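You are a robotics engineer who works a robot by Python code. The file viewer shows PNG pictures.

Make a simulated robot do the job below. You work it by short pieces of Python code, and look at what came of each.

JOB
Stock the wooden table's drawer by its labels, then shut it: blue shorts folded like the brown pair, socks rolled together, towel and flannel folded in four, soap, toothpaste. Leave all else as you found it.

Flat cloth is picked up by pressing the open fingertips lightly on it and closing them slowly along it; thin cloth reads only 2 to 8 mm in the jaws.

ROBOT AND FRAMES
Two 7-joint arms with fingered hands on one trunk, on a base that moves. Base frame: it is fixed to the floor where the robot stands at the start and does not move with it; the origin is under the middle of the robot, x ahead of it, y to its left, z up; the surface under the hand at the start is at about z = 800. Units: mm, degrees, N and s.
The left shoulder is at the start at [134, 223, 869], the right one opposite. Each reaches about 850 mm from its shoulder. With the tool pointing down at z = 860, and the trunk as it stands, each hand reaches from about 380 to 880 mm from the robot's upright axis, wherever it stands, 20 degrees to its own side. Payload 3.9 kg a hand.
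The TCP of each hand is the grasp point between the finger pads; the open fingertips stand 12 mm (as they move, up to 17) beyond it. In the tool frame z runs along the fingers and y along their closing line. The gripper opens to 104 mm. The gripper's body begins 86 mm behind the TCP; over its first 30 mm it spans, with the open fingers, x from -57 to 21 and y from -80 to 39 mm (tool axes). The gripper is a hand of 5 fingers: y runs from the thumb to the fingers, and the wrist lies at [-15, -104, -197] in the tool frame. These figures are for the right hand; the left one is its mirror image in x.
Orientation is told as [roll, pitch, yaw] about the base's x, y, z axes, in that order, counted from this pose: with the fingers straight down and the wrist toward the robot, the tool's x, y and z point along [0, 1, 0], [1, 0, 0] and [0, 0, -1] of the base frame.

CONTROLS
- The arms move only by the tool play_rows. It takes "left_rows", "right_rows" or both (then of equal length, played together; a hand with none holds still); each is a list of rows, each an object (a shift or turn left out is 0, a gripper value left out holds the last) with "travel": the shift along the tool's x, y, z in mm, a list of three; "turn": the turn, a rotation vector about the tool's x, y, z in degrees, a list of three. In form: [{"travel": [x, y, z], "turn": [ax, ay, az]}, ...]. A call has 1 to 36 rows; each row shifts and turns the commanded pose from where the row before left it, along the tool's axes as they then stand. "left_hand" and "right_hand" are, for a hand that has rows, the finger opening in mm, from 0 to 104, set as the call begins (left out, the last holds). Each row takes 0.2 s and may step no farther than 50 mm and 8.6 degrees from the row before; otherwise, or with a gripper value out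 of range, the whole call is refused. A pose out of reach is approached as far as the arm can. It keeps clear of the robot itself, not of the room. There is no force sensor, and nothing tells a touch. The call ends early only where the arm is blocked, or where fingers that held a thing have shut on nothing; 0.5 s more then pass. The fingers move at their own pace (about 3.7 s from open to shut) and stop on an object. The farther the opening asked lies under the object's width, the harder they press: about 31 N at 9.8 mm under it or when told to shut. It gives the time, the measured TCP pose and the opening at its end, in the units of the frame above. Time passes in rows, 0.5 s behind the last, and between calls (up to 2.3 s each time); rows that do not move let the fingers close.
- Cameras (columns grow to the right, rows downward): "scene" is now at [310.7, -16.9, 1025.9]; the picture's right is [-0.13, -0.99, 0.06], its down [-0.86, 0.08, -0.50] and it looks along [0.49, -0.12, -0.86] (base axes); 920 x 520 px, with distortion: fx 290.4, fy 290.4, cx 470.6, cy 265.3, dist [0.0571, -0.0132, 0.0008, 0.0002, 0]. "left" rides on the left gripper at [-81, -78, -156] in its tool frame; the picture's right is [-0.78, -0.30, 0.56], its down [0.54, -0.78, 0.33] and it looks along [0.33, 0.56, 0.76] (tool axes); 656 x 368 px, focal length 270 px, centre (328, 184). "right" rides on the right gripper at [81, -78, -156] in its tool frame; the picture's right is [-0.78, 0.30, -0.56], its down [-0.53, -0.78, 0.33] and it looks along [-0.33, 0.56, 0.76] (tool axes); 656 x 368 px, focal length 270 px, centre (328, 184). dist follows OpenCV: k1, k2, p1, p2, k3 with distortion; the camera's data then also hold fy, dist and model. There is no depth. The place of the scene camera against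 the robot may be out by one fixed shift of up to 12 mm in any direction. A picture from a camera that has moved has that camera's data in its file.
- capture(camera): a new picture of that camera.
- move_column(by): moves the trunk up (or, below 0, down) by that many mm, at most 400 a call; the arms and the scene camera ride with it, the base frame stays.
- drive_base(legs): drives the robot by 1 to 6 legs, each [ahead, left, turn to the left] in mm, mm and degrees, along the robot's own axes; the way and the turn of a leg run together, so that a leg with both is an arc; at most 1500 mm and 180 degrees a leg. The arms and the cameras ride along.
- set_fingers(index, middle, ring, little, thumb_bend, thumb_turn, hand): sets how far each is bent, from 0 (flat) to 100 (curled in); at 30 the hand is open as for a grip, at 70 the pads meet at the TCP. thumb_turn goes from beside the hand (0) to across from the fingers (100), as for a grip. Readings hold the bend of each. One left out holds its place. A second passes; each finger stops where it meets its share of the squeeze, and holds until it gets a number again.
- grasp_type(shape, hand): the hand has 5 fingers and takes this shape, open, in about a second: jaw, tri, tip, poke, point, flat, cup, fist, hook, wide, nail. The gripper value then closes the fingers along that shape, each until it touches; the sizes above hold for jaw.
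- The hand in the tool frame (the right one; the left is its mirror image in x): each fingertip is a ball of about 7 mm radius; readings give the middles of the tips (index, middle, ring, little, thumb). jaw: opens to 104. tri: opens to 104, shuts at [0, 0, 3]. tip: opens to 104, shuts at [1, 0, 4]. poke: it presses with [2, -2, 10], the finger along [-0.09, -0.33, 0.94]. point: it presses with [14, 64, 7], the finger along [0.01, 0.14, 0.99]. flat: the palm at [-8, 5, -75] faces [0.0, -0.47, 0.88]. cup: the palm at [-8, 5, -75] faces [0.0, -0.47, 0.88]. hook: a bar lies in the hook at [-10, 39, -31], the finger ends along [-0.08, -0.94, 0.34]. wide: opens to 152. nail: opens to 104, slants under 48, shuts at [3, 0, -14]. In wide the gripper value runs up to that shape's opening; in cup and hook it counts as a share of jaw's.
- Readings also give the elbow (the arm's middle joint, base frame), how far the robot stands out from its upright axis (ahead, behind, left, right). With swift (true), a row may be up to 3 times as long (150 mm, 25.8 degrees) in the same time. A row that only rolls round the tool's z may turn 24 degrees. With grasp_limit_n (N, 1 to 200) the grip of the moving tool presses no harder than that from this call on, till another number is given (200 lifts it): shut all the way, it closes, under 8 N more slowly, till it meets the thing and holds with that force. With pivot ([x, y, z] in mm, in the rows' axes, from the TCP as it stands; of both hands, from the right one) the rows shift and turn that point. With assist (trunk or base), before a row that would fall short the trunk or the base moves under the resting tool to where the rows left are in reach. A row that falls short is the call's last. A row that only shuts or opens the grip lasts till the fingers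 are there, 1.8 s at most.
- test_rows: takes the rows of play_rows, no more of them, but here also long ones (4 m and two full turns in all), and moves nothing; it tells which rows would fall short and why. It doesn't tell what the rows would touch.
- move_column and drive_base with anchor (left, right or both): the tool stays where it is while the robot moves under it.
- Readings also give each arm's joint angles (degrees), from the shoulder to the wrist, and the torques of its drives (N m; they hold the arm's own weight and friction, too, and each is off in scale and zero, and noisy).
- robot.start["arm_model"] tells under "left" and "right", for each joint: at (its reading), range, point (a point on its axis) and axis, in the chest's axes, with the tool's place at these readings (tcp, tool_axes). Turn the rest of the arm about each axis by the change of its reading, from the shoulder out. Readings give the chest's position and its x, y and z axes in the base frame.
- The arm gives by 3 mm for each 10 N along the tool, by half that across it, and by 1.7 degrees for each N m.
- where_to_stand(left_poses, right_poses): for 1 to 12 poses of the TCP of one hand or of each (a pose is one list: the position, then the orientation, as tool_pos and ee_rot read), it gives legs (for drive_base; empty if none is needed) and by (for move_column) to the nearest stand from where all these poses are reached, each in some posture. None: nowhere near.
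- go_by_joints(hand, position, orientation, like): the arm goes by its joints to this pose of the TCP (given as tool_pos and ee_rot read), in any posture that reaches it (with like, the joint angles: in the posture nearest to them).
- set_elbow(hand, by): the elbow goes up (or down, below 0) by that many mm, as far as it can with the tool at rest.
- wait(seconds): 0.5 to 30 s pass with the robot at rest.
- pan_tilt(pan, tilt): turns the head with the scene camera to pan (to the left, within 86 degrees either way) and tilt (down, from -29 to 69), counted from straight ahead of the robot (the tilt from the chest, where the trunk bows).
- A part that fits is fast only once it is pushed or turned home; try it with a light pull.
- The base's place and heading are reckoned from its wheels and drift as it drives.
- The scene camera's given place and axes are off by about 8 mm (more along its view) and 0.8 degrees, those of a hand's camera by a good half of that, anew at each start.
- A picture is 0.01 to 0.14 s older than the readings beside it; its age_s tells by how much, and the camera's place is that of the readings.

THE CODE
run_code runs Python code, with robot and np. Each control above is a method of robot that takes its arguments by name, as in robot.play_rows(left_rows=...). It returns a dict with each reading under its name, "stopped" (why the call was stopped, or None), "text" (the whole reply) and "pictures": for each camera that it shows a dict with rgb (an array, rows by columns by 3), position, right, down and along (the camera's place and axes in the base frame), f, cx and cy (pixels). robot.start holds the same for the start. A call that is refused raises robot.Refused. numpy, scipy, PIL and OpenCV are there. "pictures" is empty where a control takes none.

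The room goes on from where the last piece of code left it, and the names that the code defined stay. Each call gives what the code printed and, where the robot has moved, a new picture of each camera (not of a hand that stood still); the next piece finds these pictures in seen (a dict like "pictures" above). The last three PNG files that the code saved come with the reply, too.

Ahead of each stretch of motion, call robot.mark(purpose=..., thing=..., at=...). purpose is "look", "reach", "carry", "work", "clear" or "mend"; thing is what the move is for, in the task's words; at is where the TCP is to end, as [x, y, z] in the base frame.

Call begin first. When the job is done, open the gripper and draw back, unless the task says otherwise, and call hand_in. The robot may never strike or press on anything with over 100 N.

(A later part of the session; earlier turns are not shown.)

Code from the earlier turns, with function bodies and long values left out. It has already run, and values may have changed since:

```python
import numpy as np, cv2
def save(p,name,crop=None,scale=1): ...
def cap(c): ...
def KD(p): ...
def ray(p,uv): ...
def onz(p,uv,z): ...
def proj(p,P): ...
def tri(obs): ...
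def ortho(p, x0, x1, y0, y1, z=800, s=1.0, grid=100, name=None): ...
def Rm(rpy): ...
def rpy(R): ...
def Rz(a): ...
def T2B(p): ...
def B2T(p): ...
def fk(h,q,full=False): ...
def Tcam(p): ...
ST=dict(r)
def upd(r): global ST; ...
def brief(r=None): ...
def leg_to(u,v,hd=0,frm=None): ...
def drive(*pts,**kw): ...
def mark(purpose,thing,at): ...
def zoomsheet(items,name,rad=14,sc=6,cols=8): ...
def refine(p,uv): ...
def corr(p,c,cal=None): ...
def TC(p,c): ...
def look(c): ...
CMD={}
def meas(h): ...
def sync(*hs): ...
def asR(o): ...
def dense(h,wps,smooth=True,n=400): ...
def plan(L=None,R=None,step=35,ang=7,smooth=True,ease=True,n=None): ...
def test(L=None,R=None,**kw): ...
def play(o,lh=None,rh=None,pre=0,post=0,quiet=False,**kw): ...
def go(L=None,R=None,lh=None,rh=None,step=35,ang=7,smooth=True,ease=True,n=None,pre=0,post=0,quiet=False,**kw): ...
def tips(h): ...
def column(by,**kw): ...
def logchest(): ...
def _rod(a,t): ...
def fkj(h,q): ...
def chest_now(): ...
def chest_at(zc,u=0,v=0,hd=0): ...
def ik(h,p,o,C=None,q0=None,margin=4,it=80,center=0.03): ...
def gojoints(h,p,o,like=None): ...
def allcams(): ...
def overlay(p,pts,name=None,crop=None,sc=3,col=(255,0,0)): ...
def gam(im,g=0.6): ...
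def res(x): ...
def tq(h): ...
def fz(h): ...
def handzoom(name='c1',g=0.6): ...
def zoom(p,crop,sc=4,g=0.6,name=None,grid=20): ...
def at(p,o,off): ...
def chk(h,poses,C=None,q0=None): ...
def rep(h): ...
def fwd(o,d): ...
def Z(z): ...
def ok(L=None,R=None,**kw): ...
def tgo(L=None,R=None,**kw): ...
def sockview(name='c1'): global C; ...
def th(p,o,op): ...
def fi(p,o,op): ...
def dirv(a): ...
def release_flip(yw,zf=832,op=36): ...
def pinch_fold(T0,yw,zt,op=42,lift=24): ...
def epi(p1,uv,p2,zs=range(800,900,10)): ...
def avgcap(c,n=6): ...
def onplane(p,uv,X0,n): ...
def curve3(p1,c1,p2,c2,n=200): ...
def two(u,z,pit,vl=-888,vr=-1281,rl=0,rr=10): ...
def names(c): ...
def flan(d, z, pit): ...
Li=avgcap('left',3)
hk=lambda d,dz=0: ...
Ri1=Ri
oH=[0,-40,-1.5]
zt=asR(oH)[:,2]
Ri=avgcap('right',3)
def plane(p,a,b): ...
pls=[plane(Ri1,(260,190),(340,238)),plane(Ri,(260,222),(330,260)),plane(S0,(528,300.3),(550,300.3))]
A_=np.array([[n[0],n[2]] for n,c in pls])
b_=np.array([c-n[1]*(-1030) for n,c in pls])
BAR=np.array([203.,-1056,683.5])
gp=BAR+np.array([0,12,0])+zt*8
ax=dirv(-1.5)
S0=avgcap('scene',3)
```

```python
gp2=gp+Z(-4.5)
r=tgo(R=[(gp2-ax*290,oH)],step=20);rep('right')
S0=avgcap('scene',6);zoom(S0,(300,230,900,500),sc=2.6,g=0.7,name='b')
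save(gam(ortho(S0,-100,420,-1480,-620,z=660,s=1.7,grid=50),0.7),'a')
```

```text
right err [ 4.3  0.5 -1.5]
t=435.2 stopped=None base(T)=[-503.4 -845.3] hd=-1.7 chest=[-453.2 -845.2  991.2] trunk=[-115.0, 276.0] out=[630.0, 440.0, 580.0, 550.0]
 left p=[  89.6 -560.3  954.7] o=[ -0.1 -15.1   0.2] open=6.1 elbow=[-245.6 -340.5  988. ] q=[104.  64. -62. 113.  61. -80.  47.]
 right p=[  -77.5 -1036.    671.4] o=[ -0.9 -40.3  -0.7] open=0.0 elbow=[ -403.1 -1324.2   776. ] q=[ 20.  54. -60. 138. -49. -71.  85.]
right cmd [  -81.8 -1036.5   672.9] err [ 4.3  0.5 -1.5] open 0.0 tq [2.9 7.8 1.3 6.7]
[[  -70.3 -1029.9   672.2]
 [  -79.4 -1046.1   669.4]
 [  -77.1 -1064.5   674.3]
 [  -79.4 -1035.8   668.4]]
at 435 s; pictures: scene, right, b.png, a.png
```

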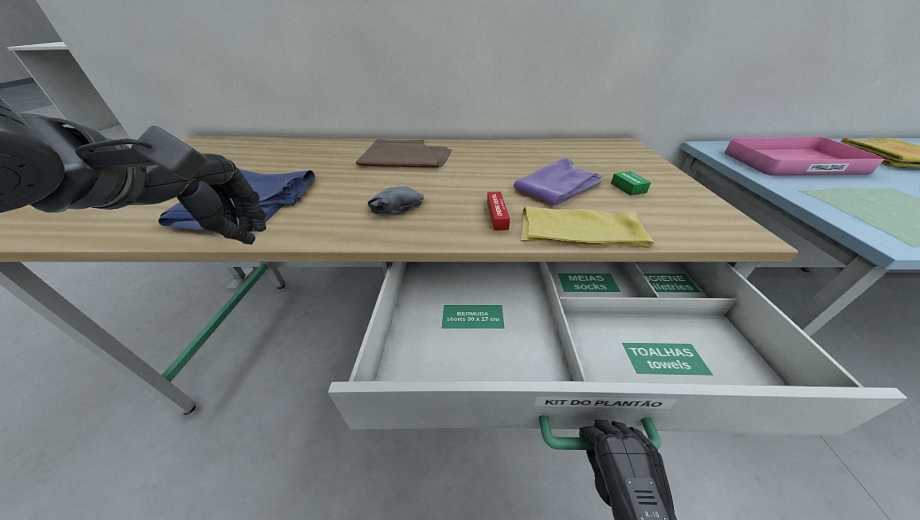

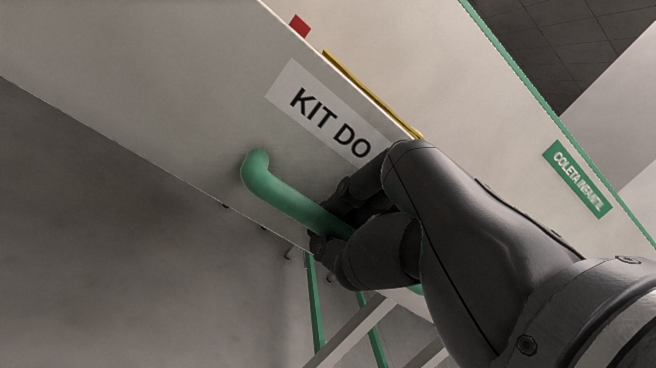

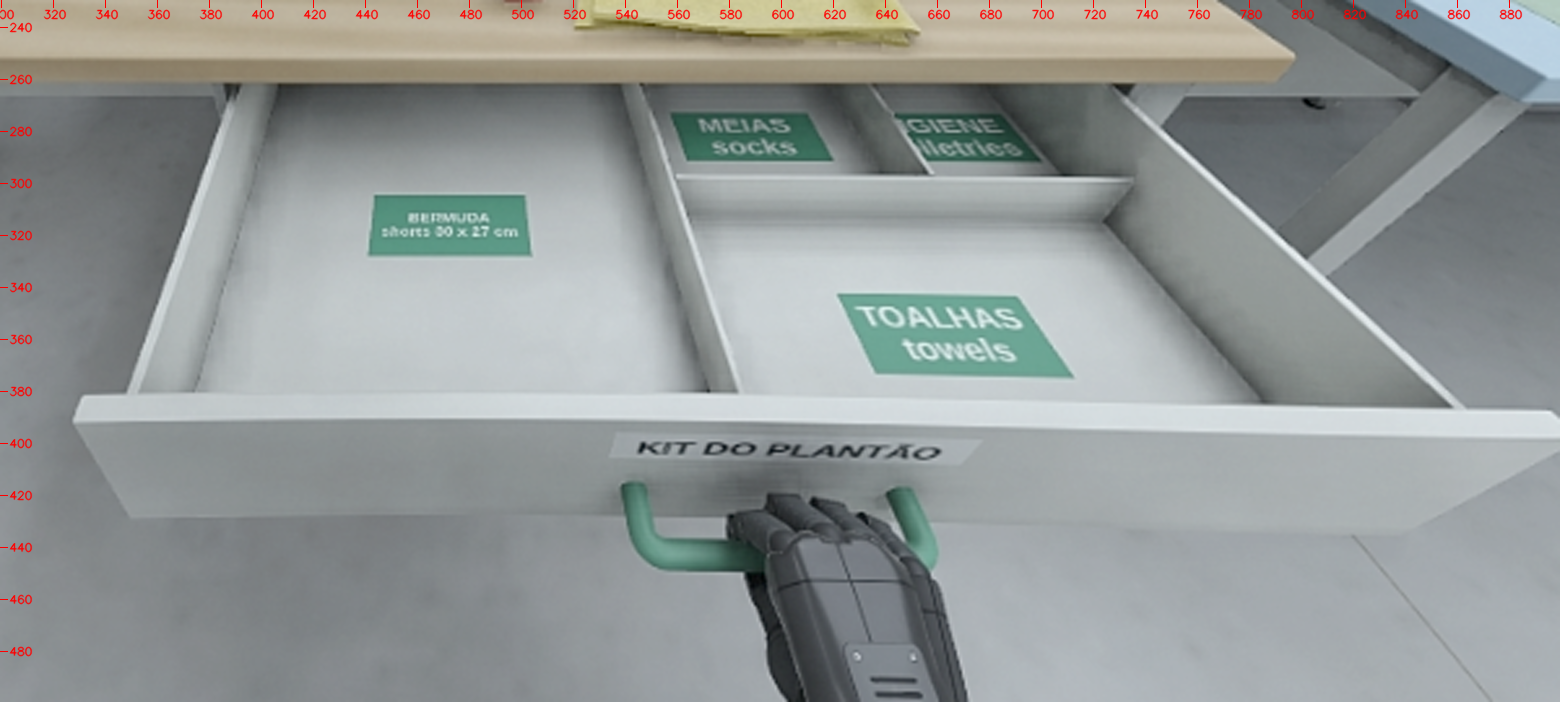

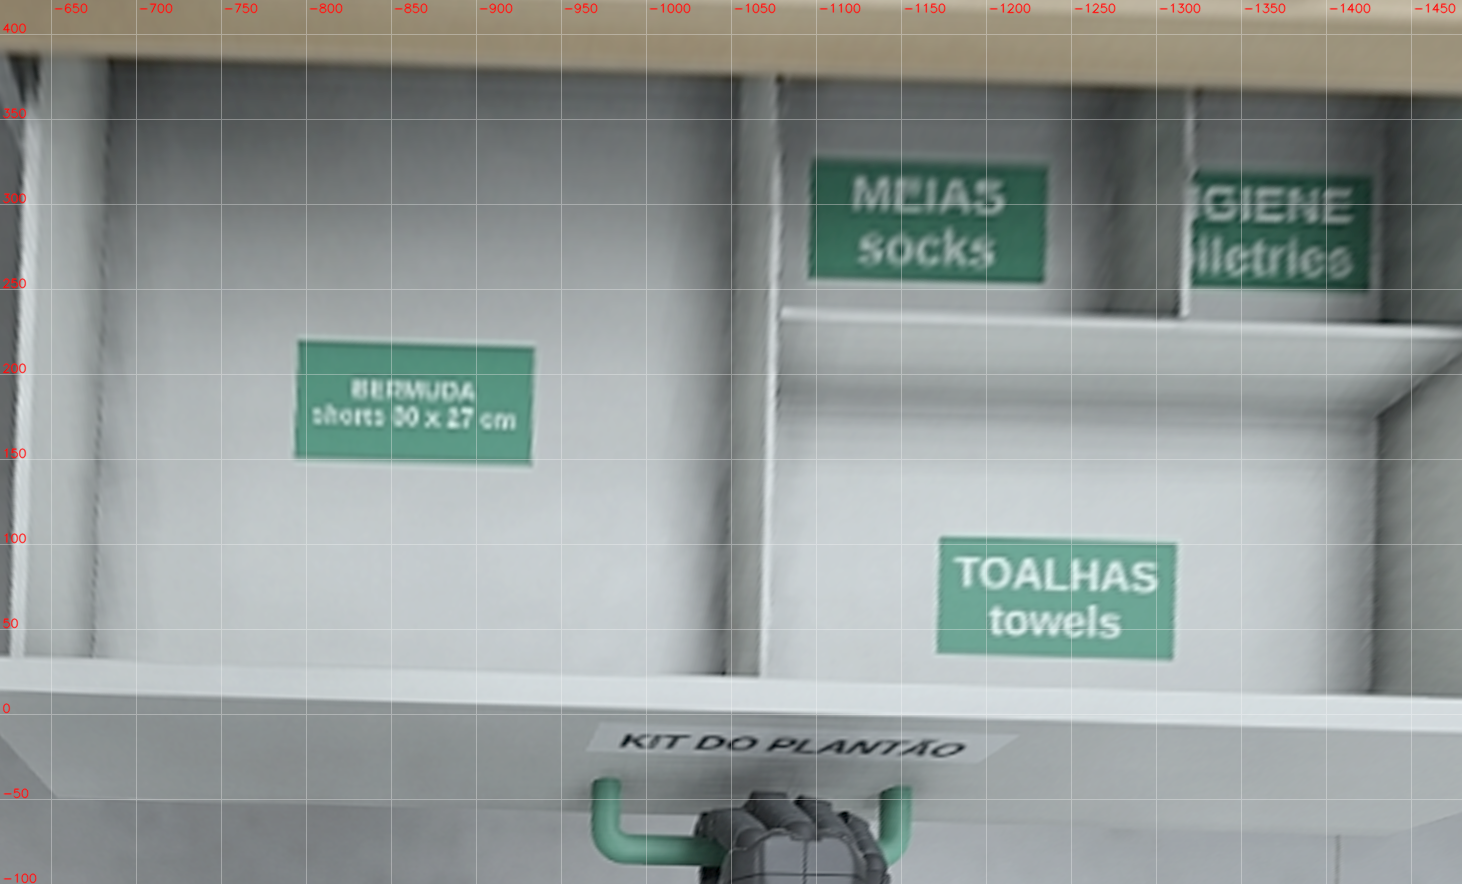

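```python
r=tgo(R=[(gp2-ax*345,oH)],step=14,quiet=True);rep('right')
e=meas('right')[0]-CMD['right'][0]
if e[0]<7:
    r=tgo(R=[(gp2-ax*365,oH)],step=10,quiet=True);rep('right')
S0=avgcap('scene',6)
save(gam(ortho(S0,-200,420,-1480,-620,z=650,s=1.6,grid=50),0.7),'a');brief()
```

```text
right cmd [ -136.7 -1035.1   672.9] err [ 5.1  1.1 -1.7] open 0.0 tq [-0.7  9.4  0.   7. ]
[[ -124.5 -1027.9   672. ]
 [ -133.6 -1045.3   668.8]
 [ -131.2 -1062.5   674.1]
 [ -133.5 -1033.8   668.2]]
right cmd [ -156.7 -1034.6   672.9] err [ 4.3  1.2 -1.7] open 0.0 tq [-1.4  8.6 -0.2  6.1]
[[ -145.2 -1027.2   672. ]
 [ -154.4 -1044.7   668.8]
 [ -151.6 -1061.7   673.3]
 [ -154.3 -1033.2   668.2]]
t=437.6 stopped=None base(T)=[-503.4 -845.3] hd=-1.7 chest=[-453.7 -845.2  991.3] trunk=[-115.0, 276.0] out=[630.0, 440.0, 580.0, 560.0]
 left p=[  89.3 -560.2  955.1] o=[ -0.1 -15.1   0.2] open=6.1 elbow=[-245.6 -340.5  988. ] q=[104.  64. -62. 113.  61. -80.  47.]
 right p=[ -152.4 -1033.4   671.2] o=[ -0.9 -40.4  -0.6] open=0.0 elbow=[ -443.3 -1332.9   787. ] q=[  9.  57. -67. 144. -65. -76.  89.]
at 438 s; pictures: scene, right, a.png
```

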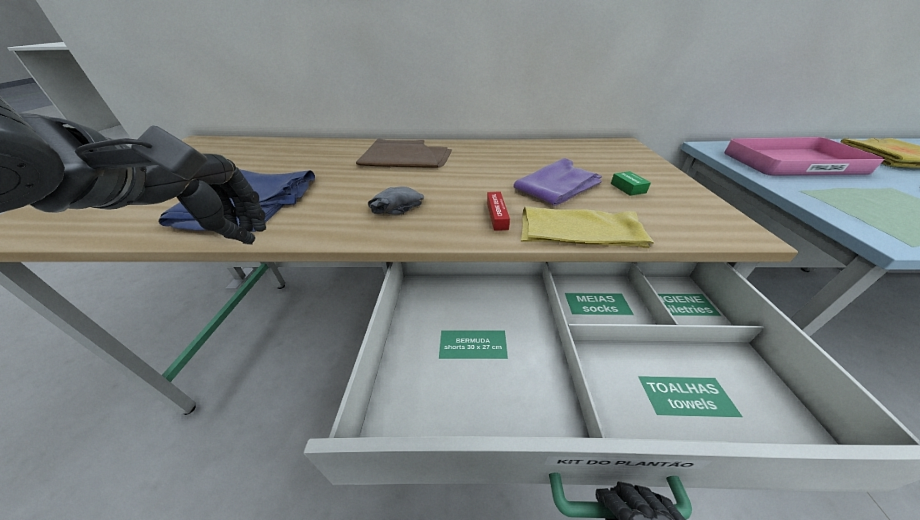

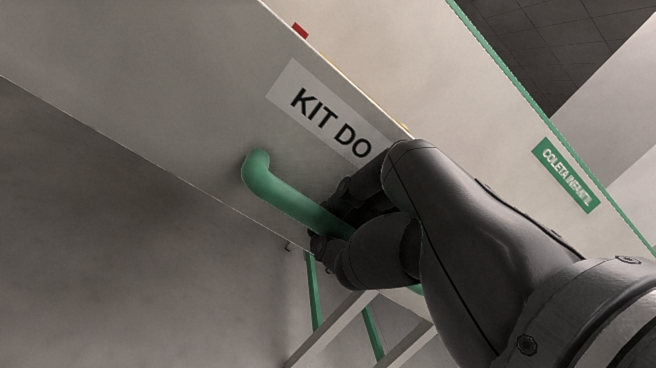

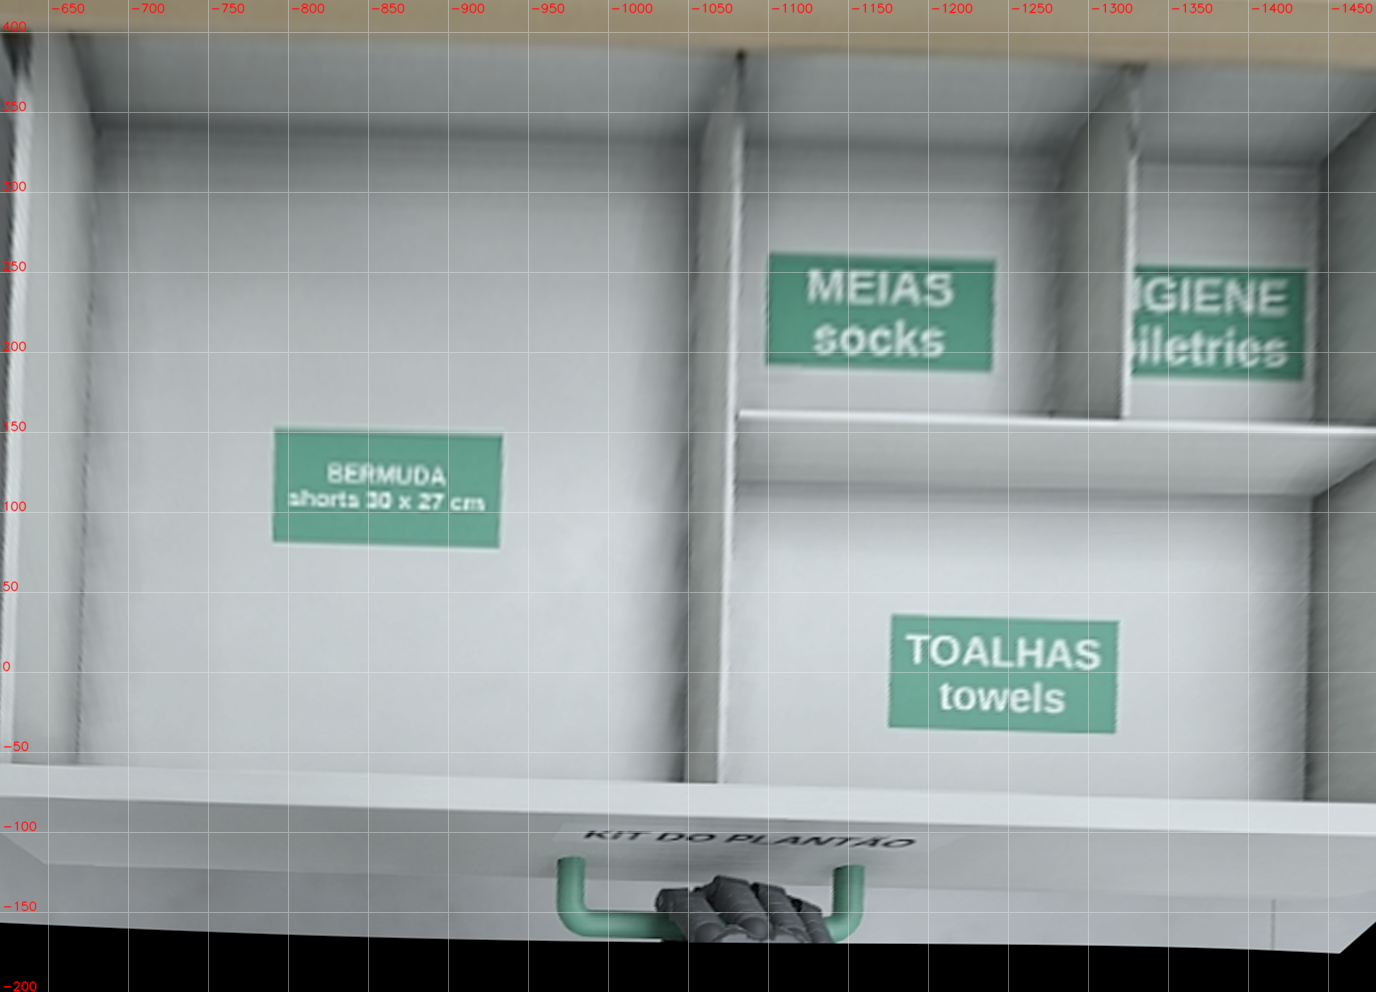

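```python
p0=CMD['right'][0].copy();off=np.array([0,3.6,-13.])
bar0=p0+asR(oH)@off
def pull(d,pit): return at(bar0-ax*d,[0,pit,-1.5],off)
r=tgo(R=[pull(14,-49)],ang=3,quiet=True)
for d in (26,38,50,62,74,86):
    e=meas('right')[0]-CMD['right'][0];print(d,e,tq('right'),meas('right')[0])
    if e[0]>7.5: break
    r=tgo(R=[pull(d,-49)],n=2,ease=False,quiet=True)
rep('right');brief()
S1=avgcap('scene',6)
save(gam(ortho(S1,-250,420,-1480,-620,z=650,s=1.5,grid=50),0.7),'a')
```

```text
26 [ 4.9  1.3 -1.8] [-2.5  8.6 -0.5  6.2 -1.5 -0.5  0.2] [ -164.  -1032.9   672.1]
38 [ 4.9  1.2 -1.8] [-2.   8.2 -0.6  6.1 -1.5 -0.3  0.2] [ -176.  -1032.8   672.1]
50 [ 4.9  1.1 -1.8] [-2.8  7.9 -0.6  5.6 -1.4 -0.4  0.2] [ -188.  -1032.6   672.1]
62 [ 7.   1.  -1.9] [-5.5  8.4 -2.5  6.1 -1.4 -0.1  0.2] [ -197.8 -1032.3   672. ]
!! resync right [16.8  0.1 -2.9] None
74 [0. 0. 0.] [-14.8   9.4  -8.9   5.8  -0.7  -0.1   0.2] [ -200.  -1032.9   671. ]
!! resync right [28.8 -0.5 -4.2] stopped in row 2 (right hand): the arm was blocked; the commanded pose is now the measured one
t=442.9 stopped=stopped in row 2 (right hand): the arm was blocked; the commanded pose is now the measured one base(T)=[-501.5 -845.3] hd=-1.6 chest=[-455.2 -844.8  990.9] trunk=[-115.0, 276.0] out=[620.0, 440.0, 590.0, 560.0]
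 left p=[  85.5 -560.1  957.6] o=[ -0.2 -15.4   0.2] open=6.1 elbow=[-247.6 -340.   988. ] q=[105.  64. -62. 114.  61. -80.  47.]
 right p=[ -200.1 -1033.2   669.7] o=[ -1.2 -48.9   0.3] open=0.0 elbow=[ -473.6 -1334.8   794. ] q=[  1.  58. -72. 139. -88. -80.  99.]
t: 442.9
86 [0. 0. 0.] [-6.4  9.1 -3.1  5.9 -1.4 -0.8  0.1] [ -200.1 -1033.2   669.7]
!! resync right [40.1 -1.3 -4.3] stopped in row 2 (right hand): the arm was blocked; the commanded pose is now the measured one
t=443.8 stopped=stopped in row 2 (right hand): the arm was blocked; the commanded pose is now the measured one base(T)=[-502.5 -845.3] hd=-1.3 chest=[-454.3 -845.2  990.9] trunk=[-115.0, 276.0] out=[620.0, 440.0, 590.0, 560.0]
 left p=[  86.4 -560.1  957.1] o=[ -0.1 -15.4   0.2] open=6.1 elbow=[-247.6 -340.   988. ] q=[105.  64. -62. 114.  61. -80.  48.]
 right p=[ -200.7 -1033.7   669.6] o=[ -0.9 -49.1  -0.1] open=0.0 elbow=[ -475.6 -1334.3   794. ] q=[ -0.  57. -72. 138. -88. -79.  99.]
t: 443.8
right cmd [ -200.7 -1033.7   669.6] err [0. 0. 0.] open 0.0 tq [-7.1  8.8 -3.9  5.9]
[[ -190.7 -1027.6   672.7]
 [ -196.7 -1039.9   668.3]
 [ -197.1 -1060.4   672.5]
 [ -199.4 -1030.    670.4]]
t=443.8 stopped=stopped in row 2 (right hand): the arm was blocked; the commanded pose is now the measured one base(T)=[-502.5 -845.3] hd=-1.3 chest=[-454.3 -845.2  990.9] trunk=[-115.0, 276.0] out=[620.0, 440.0, 590.0, 560.0]
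 left p=[  86.4 -560.1  957.1] o=[ -0.1 -15.4   0.2] open=6.1 elbow=[-247.6 -340.   988. ] q=[105.  64. -62. 114.  61. -80.  48.]
 right p=[ -200.7 -1033.7   669.6] o=[ -0.9 -49.1  -0.1] open=0.0 elbow=[ -475.6 -1334.3   794. ] q=[ -0.  57. -72. 138. -88. -79.  99.]
at 444 s; pictures: scene, right, a.png
```

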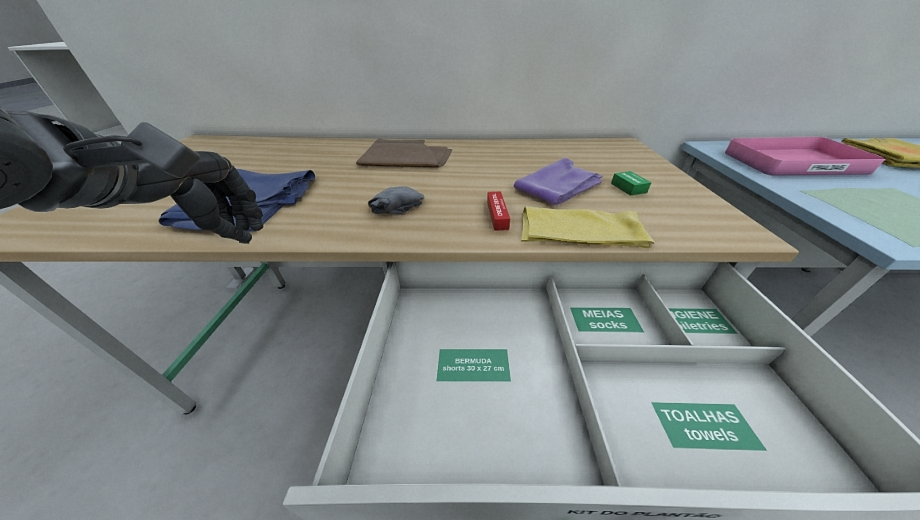

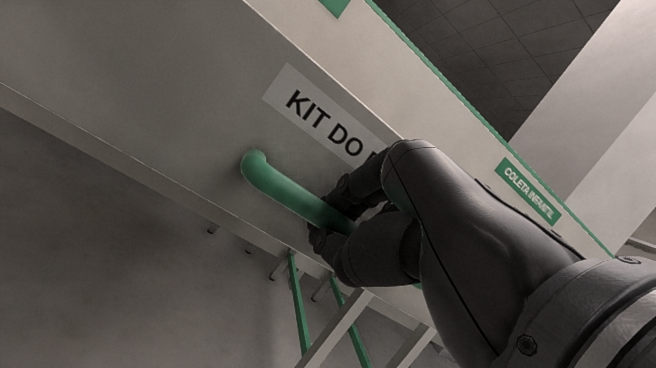

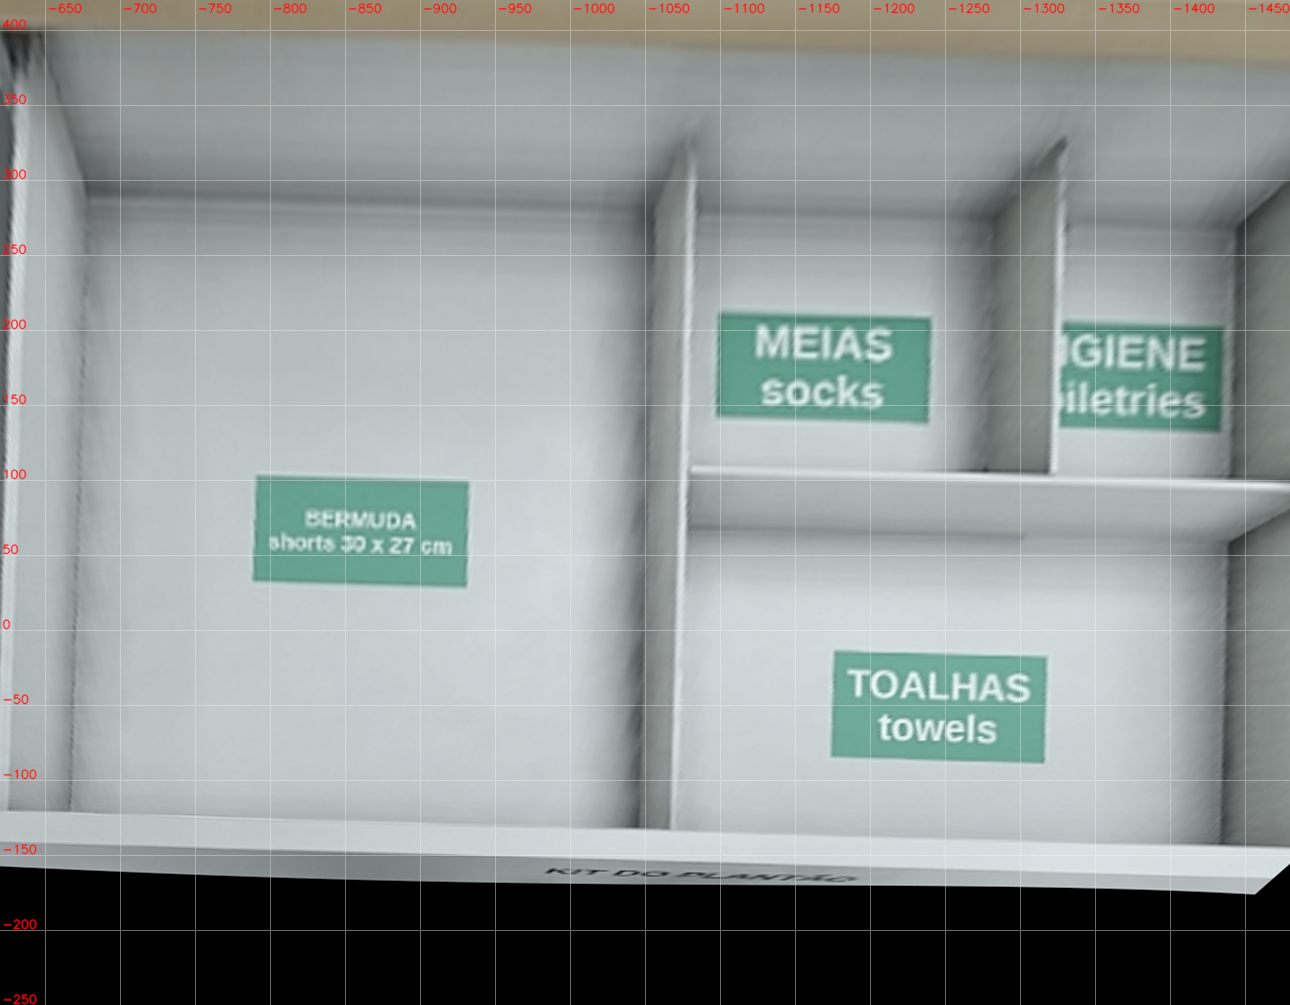

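```python
p,Rr=CMD['right'];o=rpy(Rr);zt=Rr[:,2]
mark('clear','drawer',(-60,-1060,900))
r=tgo(R=[(p+[2,0,0],[0,-49,-1.5])],rh=30,n=2,post=4,quiet=True);print(tips('right'),ST['right_opening'])
W_=[(p+[2,0,0]-zt*30,[0,-52,-1.5]),(p+[-28,-25,45],[0,-62,-1.5])]
print(ok(R=W_))
r=tgo(R=W_,step=16)
Ri=avgcap('right',2);save(gam(Ri['rgb'],0.6),'c',scale=1.5)
```

```text
[[ -185.8 -1027.7   684.8]
 [ -187.6 -1044.4   684.7]
 [ -190.4 -1060.7   687.4]
 [ -197.9 -1075.5   696.9]
 [ -216.5 -1032.5   651.3]] 31.7
True
right err [-6.7  1.   0.9]
t=447.6 stopped=None base(T)=[-507.1 -843.3] hd=-1.1 chest=[-454.4 -845.1  990.8] trunk=[-115.0, 276.0] out=[630.0, 440.0, 580.0, 570.0]
 left p=[  89.5 -559.7  955.1] o=[ -0.1 -15.2   0.3] open=6.1 elbow=[-244.7 -340.7  987. ] q=[104.  64. -62. 113.  61. -80.  47.]
 right p=[ -235.4 -1057.6   715.5] o=[  0.9 -62.2  -2.5] open=32.3 elbow=[ -486.4 -1349.2   822. ] q=[  -7.   62.  -74.  137. -109.  -89.  108.]
at 448 s; pictures: scene, right, c.png
```

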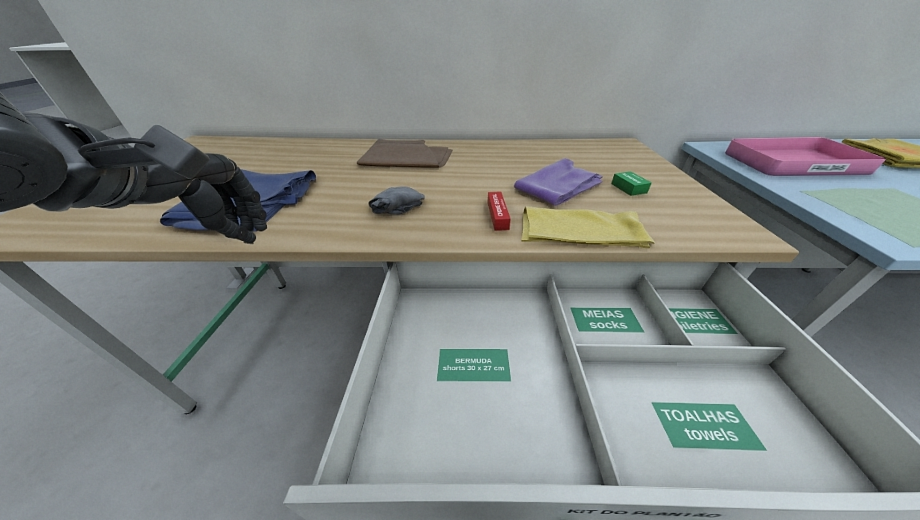

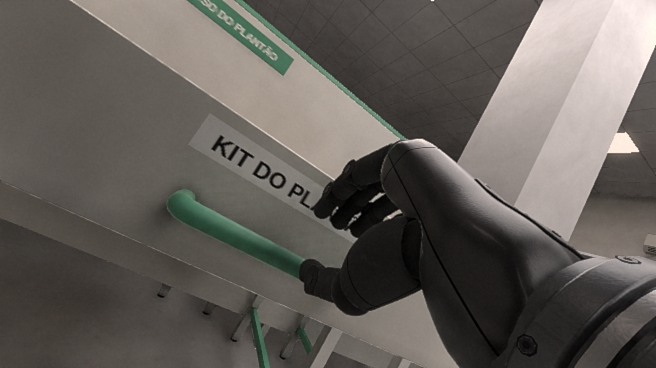

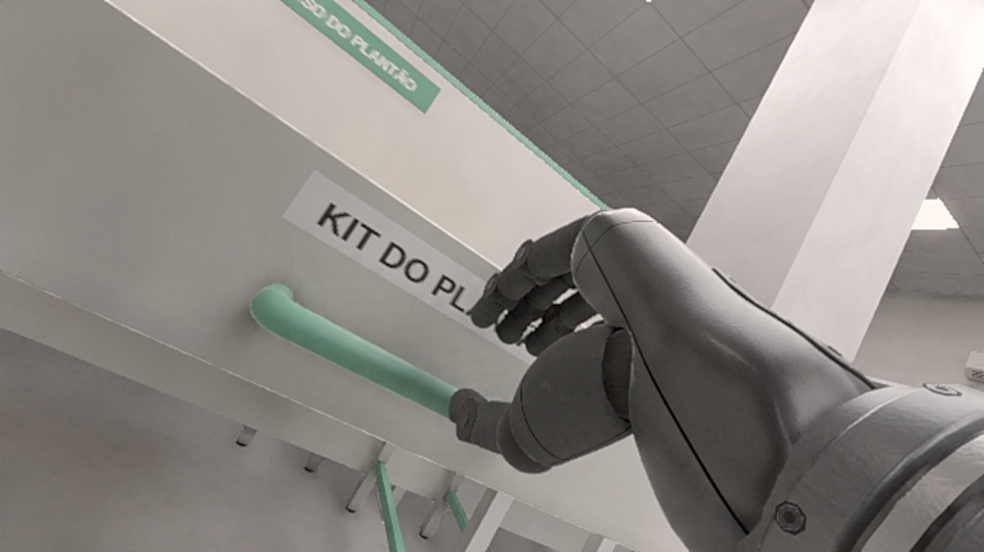

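```python
mark('reach','blue shorts',(370,-265,830))
r=column(115);print(r['stopped'])
print(CMD['left'][0],CMD['right'][0])
r=tgo(L=[((60,-600,1040),[0,-15,-3]),((20,-680,990),[0,-15,-8]),((-10,-760,955),[0,-15,-12])],
      R=[((-200,-1062,850),[0,-55,0]),((-130,-1055,900),[0,-42,6]),((-60,-1040,935),[0,-35,12])],rh=55,step=35,quiet=True)
Li=avgcap('left',3);S1=avgcap('scene',4);LiD=Li;SD=S1
r=drive((-430,-470,-1.5),(-210,-275,-1.5));print(r['stopped']);sync();brief()
S0=avgcap('scene',6);Li=avgcap('left',3);Ri=avgcap('right',3)
save(gam(ortho(S0,220,1050,-850,-50,z=812,s=1.3,grid=50),0.6),'a')
```

```text
None
[  89.2 -558.9 1069.2] [ -235.4 -1057.4   829.8]
NOT OK 9 ['right hand would fall short: row 3, 4, 5, 6, 7, 8, 9 (row 3: joint 4 at its end (1 is at the shoulder); short by 12.0 mm and 2.0 degrees; the last pose is in reach with the trunk moved by 50.0 mm; with assist the robot looks for a place from which the rows are in reach)']
Traceback (most recent call last):
  File "code144", line 4, in <module>
    r=tgo(L=[((60,-600,1040),[0,-15,-3]),((20,-680,990),[0,-15,-8]),((-10,-760,955),[0,-15,-12])],
  File "code41", line 10, in tgo
    if not ok(L,R,**kw): raise RuntimeError('out of reach, nothing moved')
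                         ^^^^^^^^^^^^^^^^^^^^^^^^^^^^^^^^^^^^^^^^^^^^^^^^^
RuntimeError: out of reach, nothing moved
at 450 s; pictures: scene, right, left
```

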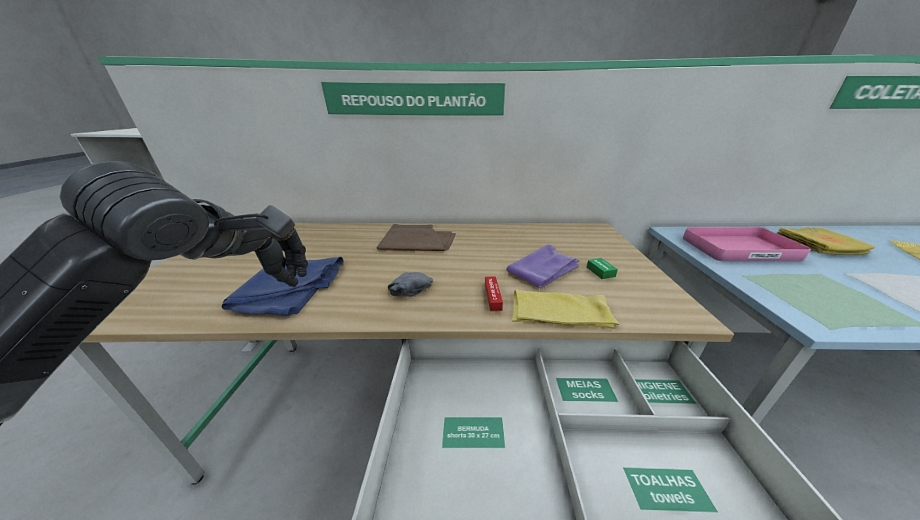

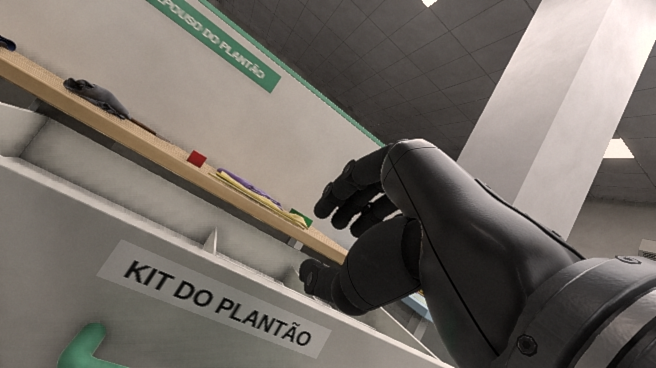

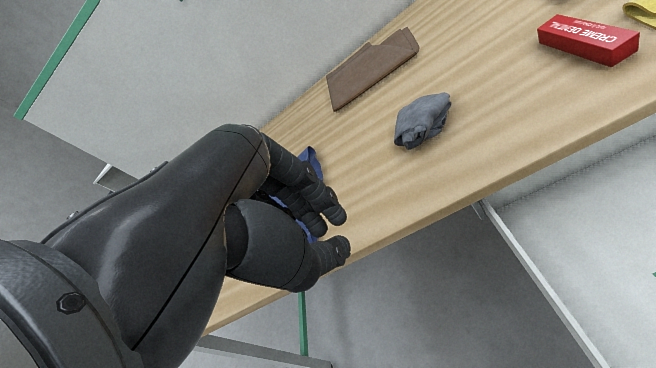

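```python
r=tgo(L=[((80,-600,1045),[0,-15,-3]),((65,-680,1000),[0,-15,-8]),((50,-750,965),[0,-15,-12])],
      R=[((-170,-1062,838),[0,-61,0]),((-80,-1062,870),[0,-54,6]),((0,-1060,925),[0,-45,12])],rh=55,step=35,quiet=True)
LiD=avgcap('left',3);SD=avgcap('scene',4)
r=drive((-430,-470,-1.5),(-210,-275,-1.5));print(r['stopped']);sync();brief()
S0=avgcap('scene',6);Li=avgcap('left',3);Ri=avgcap('right',3)
save(gam(ortho(S0,220,1050,-850,-50,z=812,s=1.3,grid=50),0.6),'a')
save(gam(LiD['rgb'],0.7),'b',scale=2)
```

```text
None
t=456.9 stopped=None base(T)=[-208.4 -293.5] hd=-1.6 chest=[-208.7 -290.1 1114.7] trunk=[-230.0, 161.0] out=[600.0, 400.0, 470.0, 580.0]
 left p=[ 346.8 -198.3  964.9] o=[  0.1 -15.  -12.4] open=6.1 elbow=[ 92.3  95.9 990. ] q=[ 67.  34. -51. 115.  34. -86.  48.]
 right p=[ 295.5 -509.   923.8] o=[ -0.1 -44.8  11.6] open=53.4 elbow=[-100.8 -801.9  975. ] q=[ 32.  63. -45. 132. -11. -45.  75.]
at 457 s; pictures: scene, right, left, a.png, b.png
```

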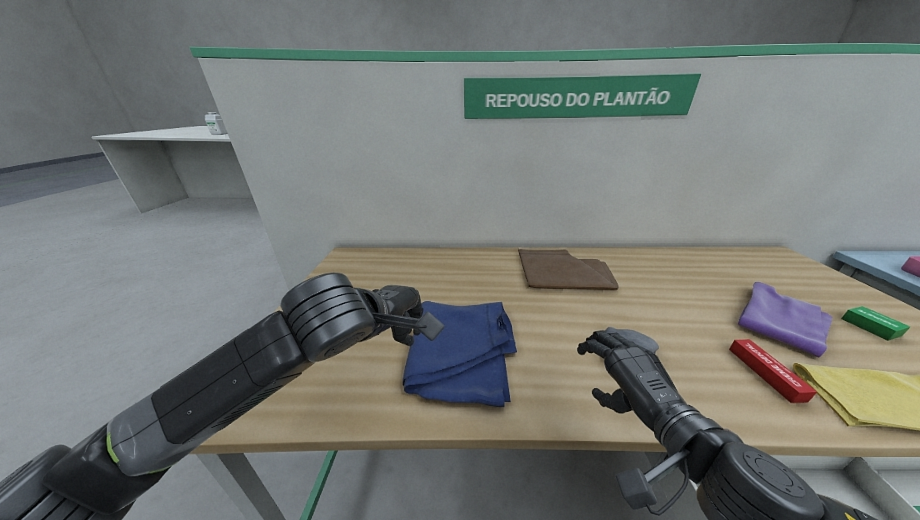

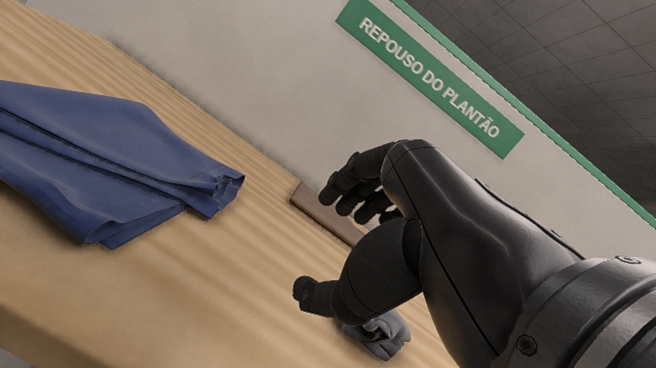

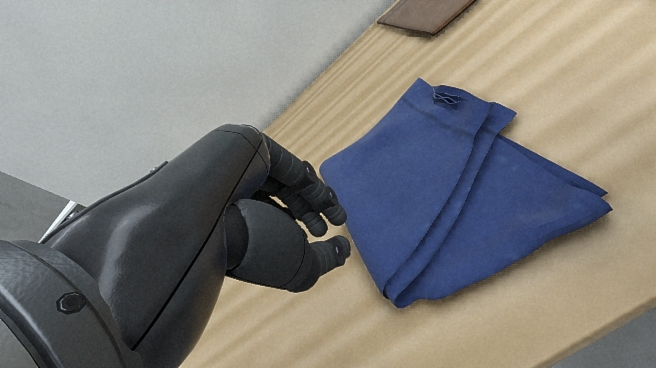

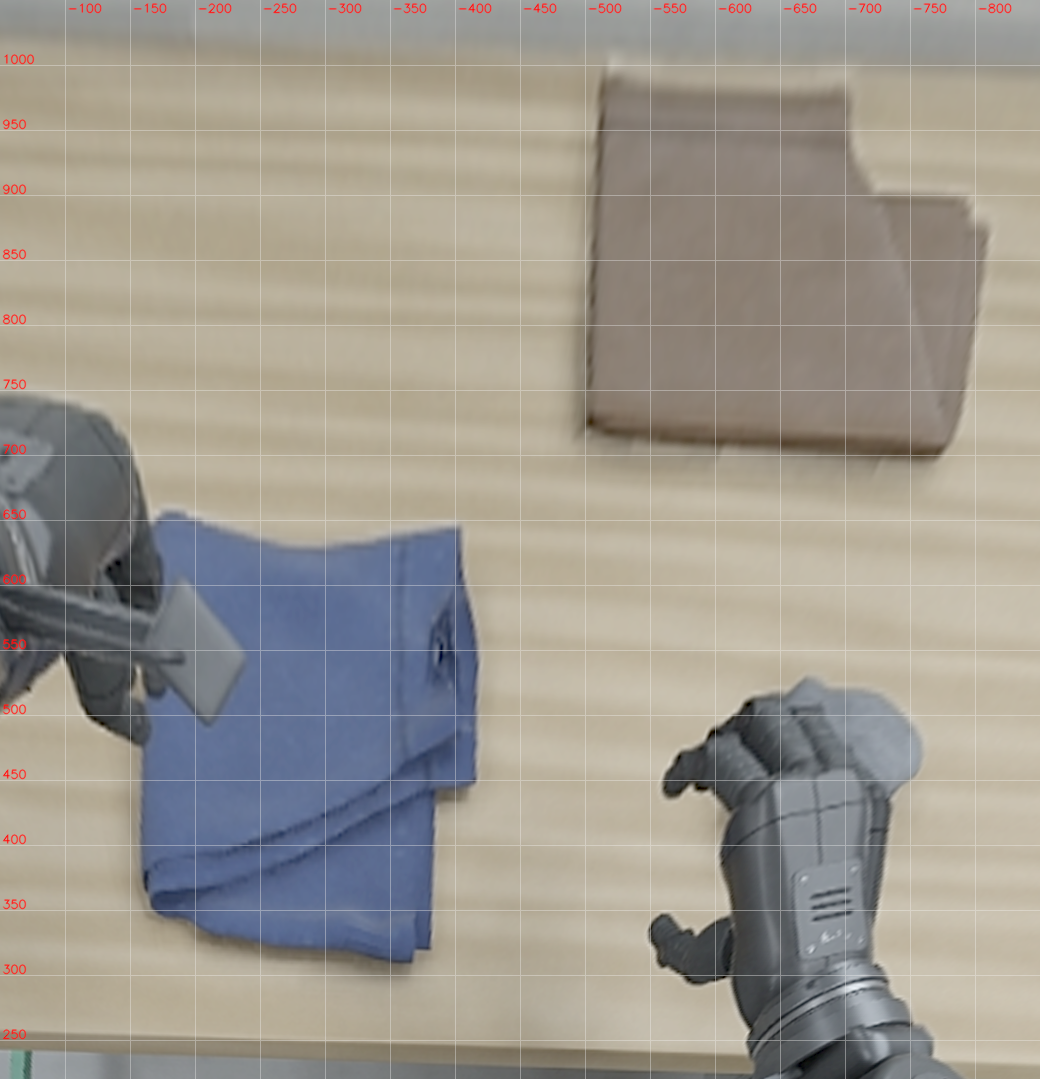

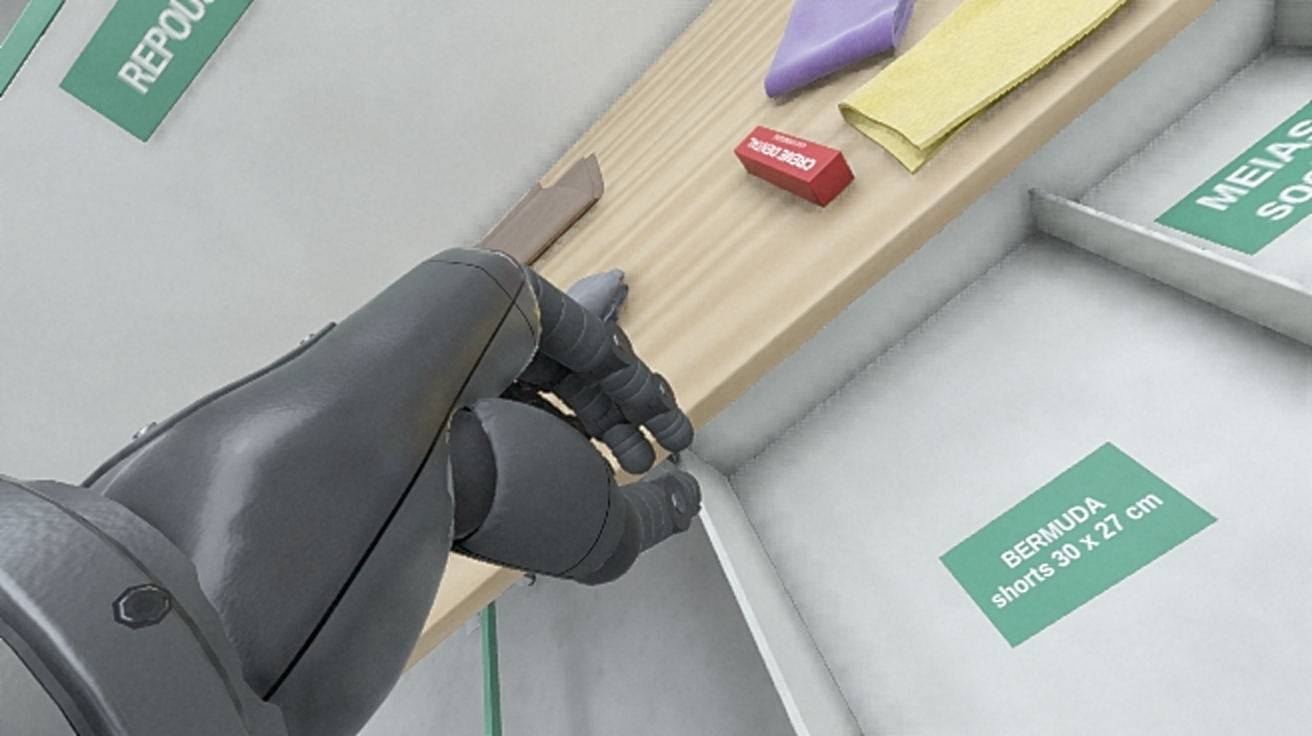

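```python
zoom(S0,(390,285,540,420),sc=8,g=0.55,name='a',grid=10)
zoom(Li,(300,60,630,320),sc=4,g=0.6,name='b')
zoom(Ri,(0,60,270,270),sc=5,g=0.55,name='c')
```

```text
at 457 s; pictures: a.png, b.png, c.png
```

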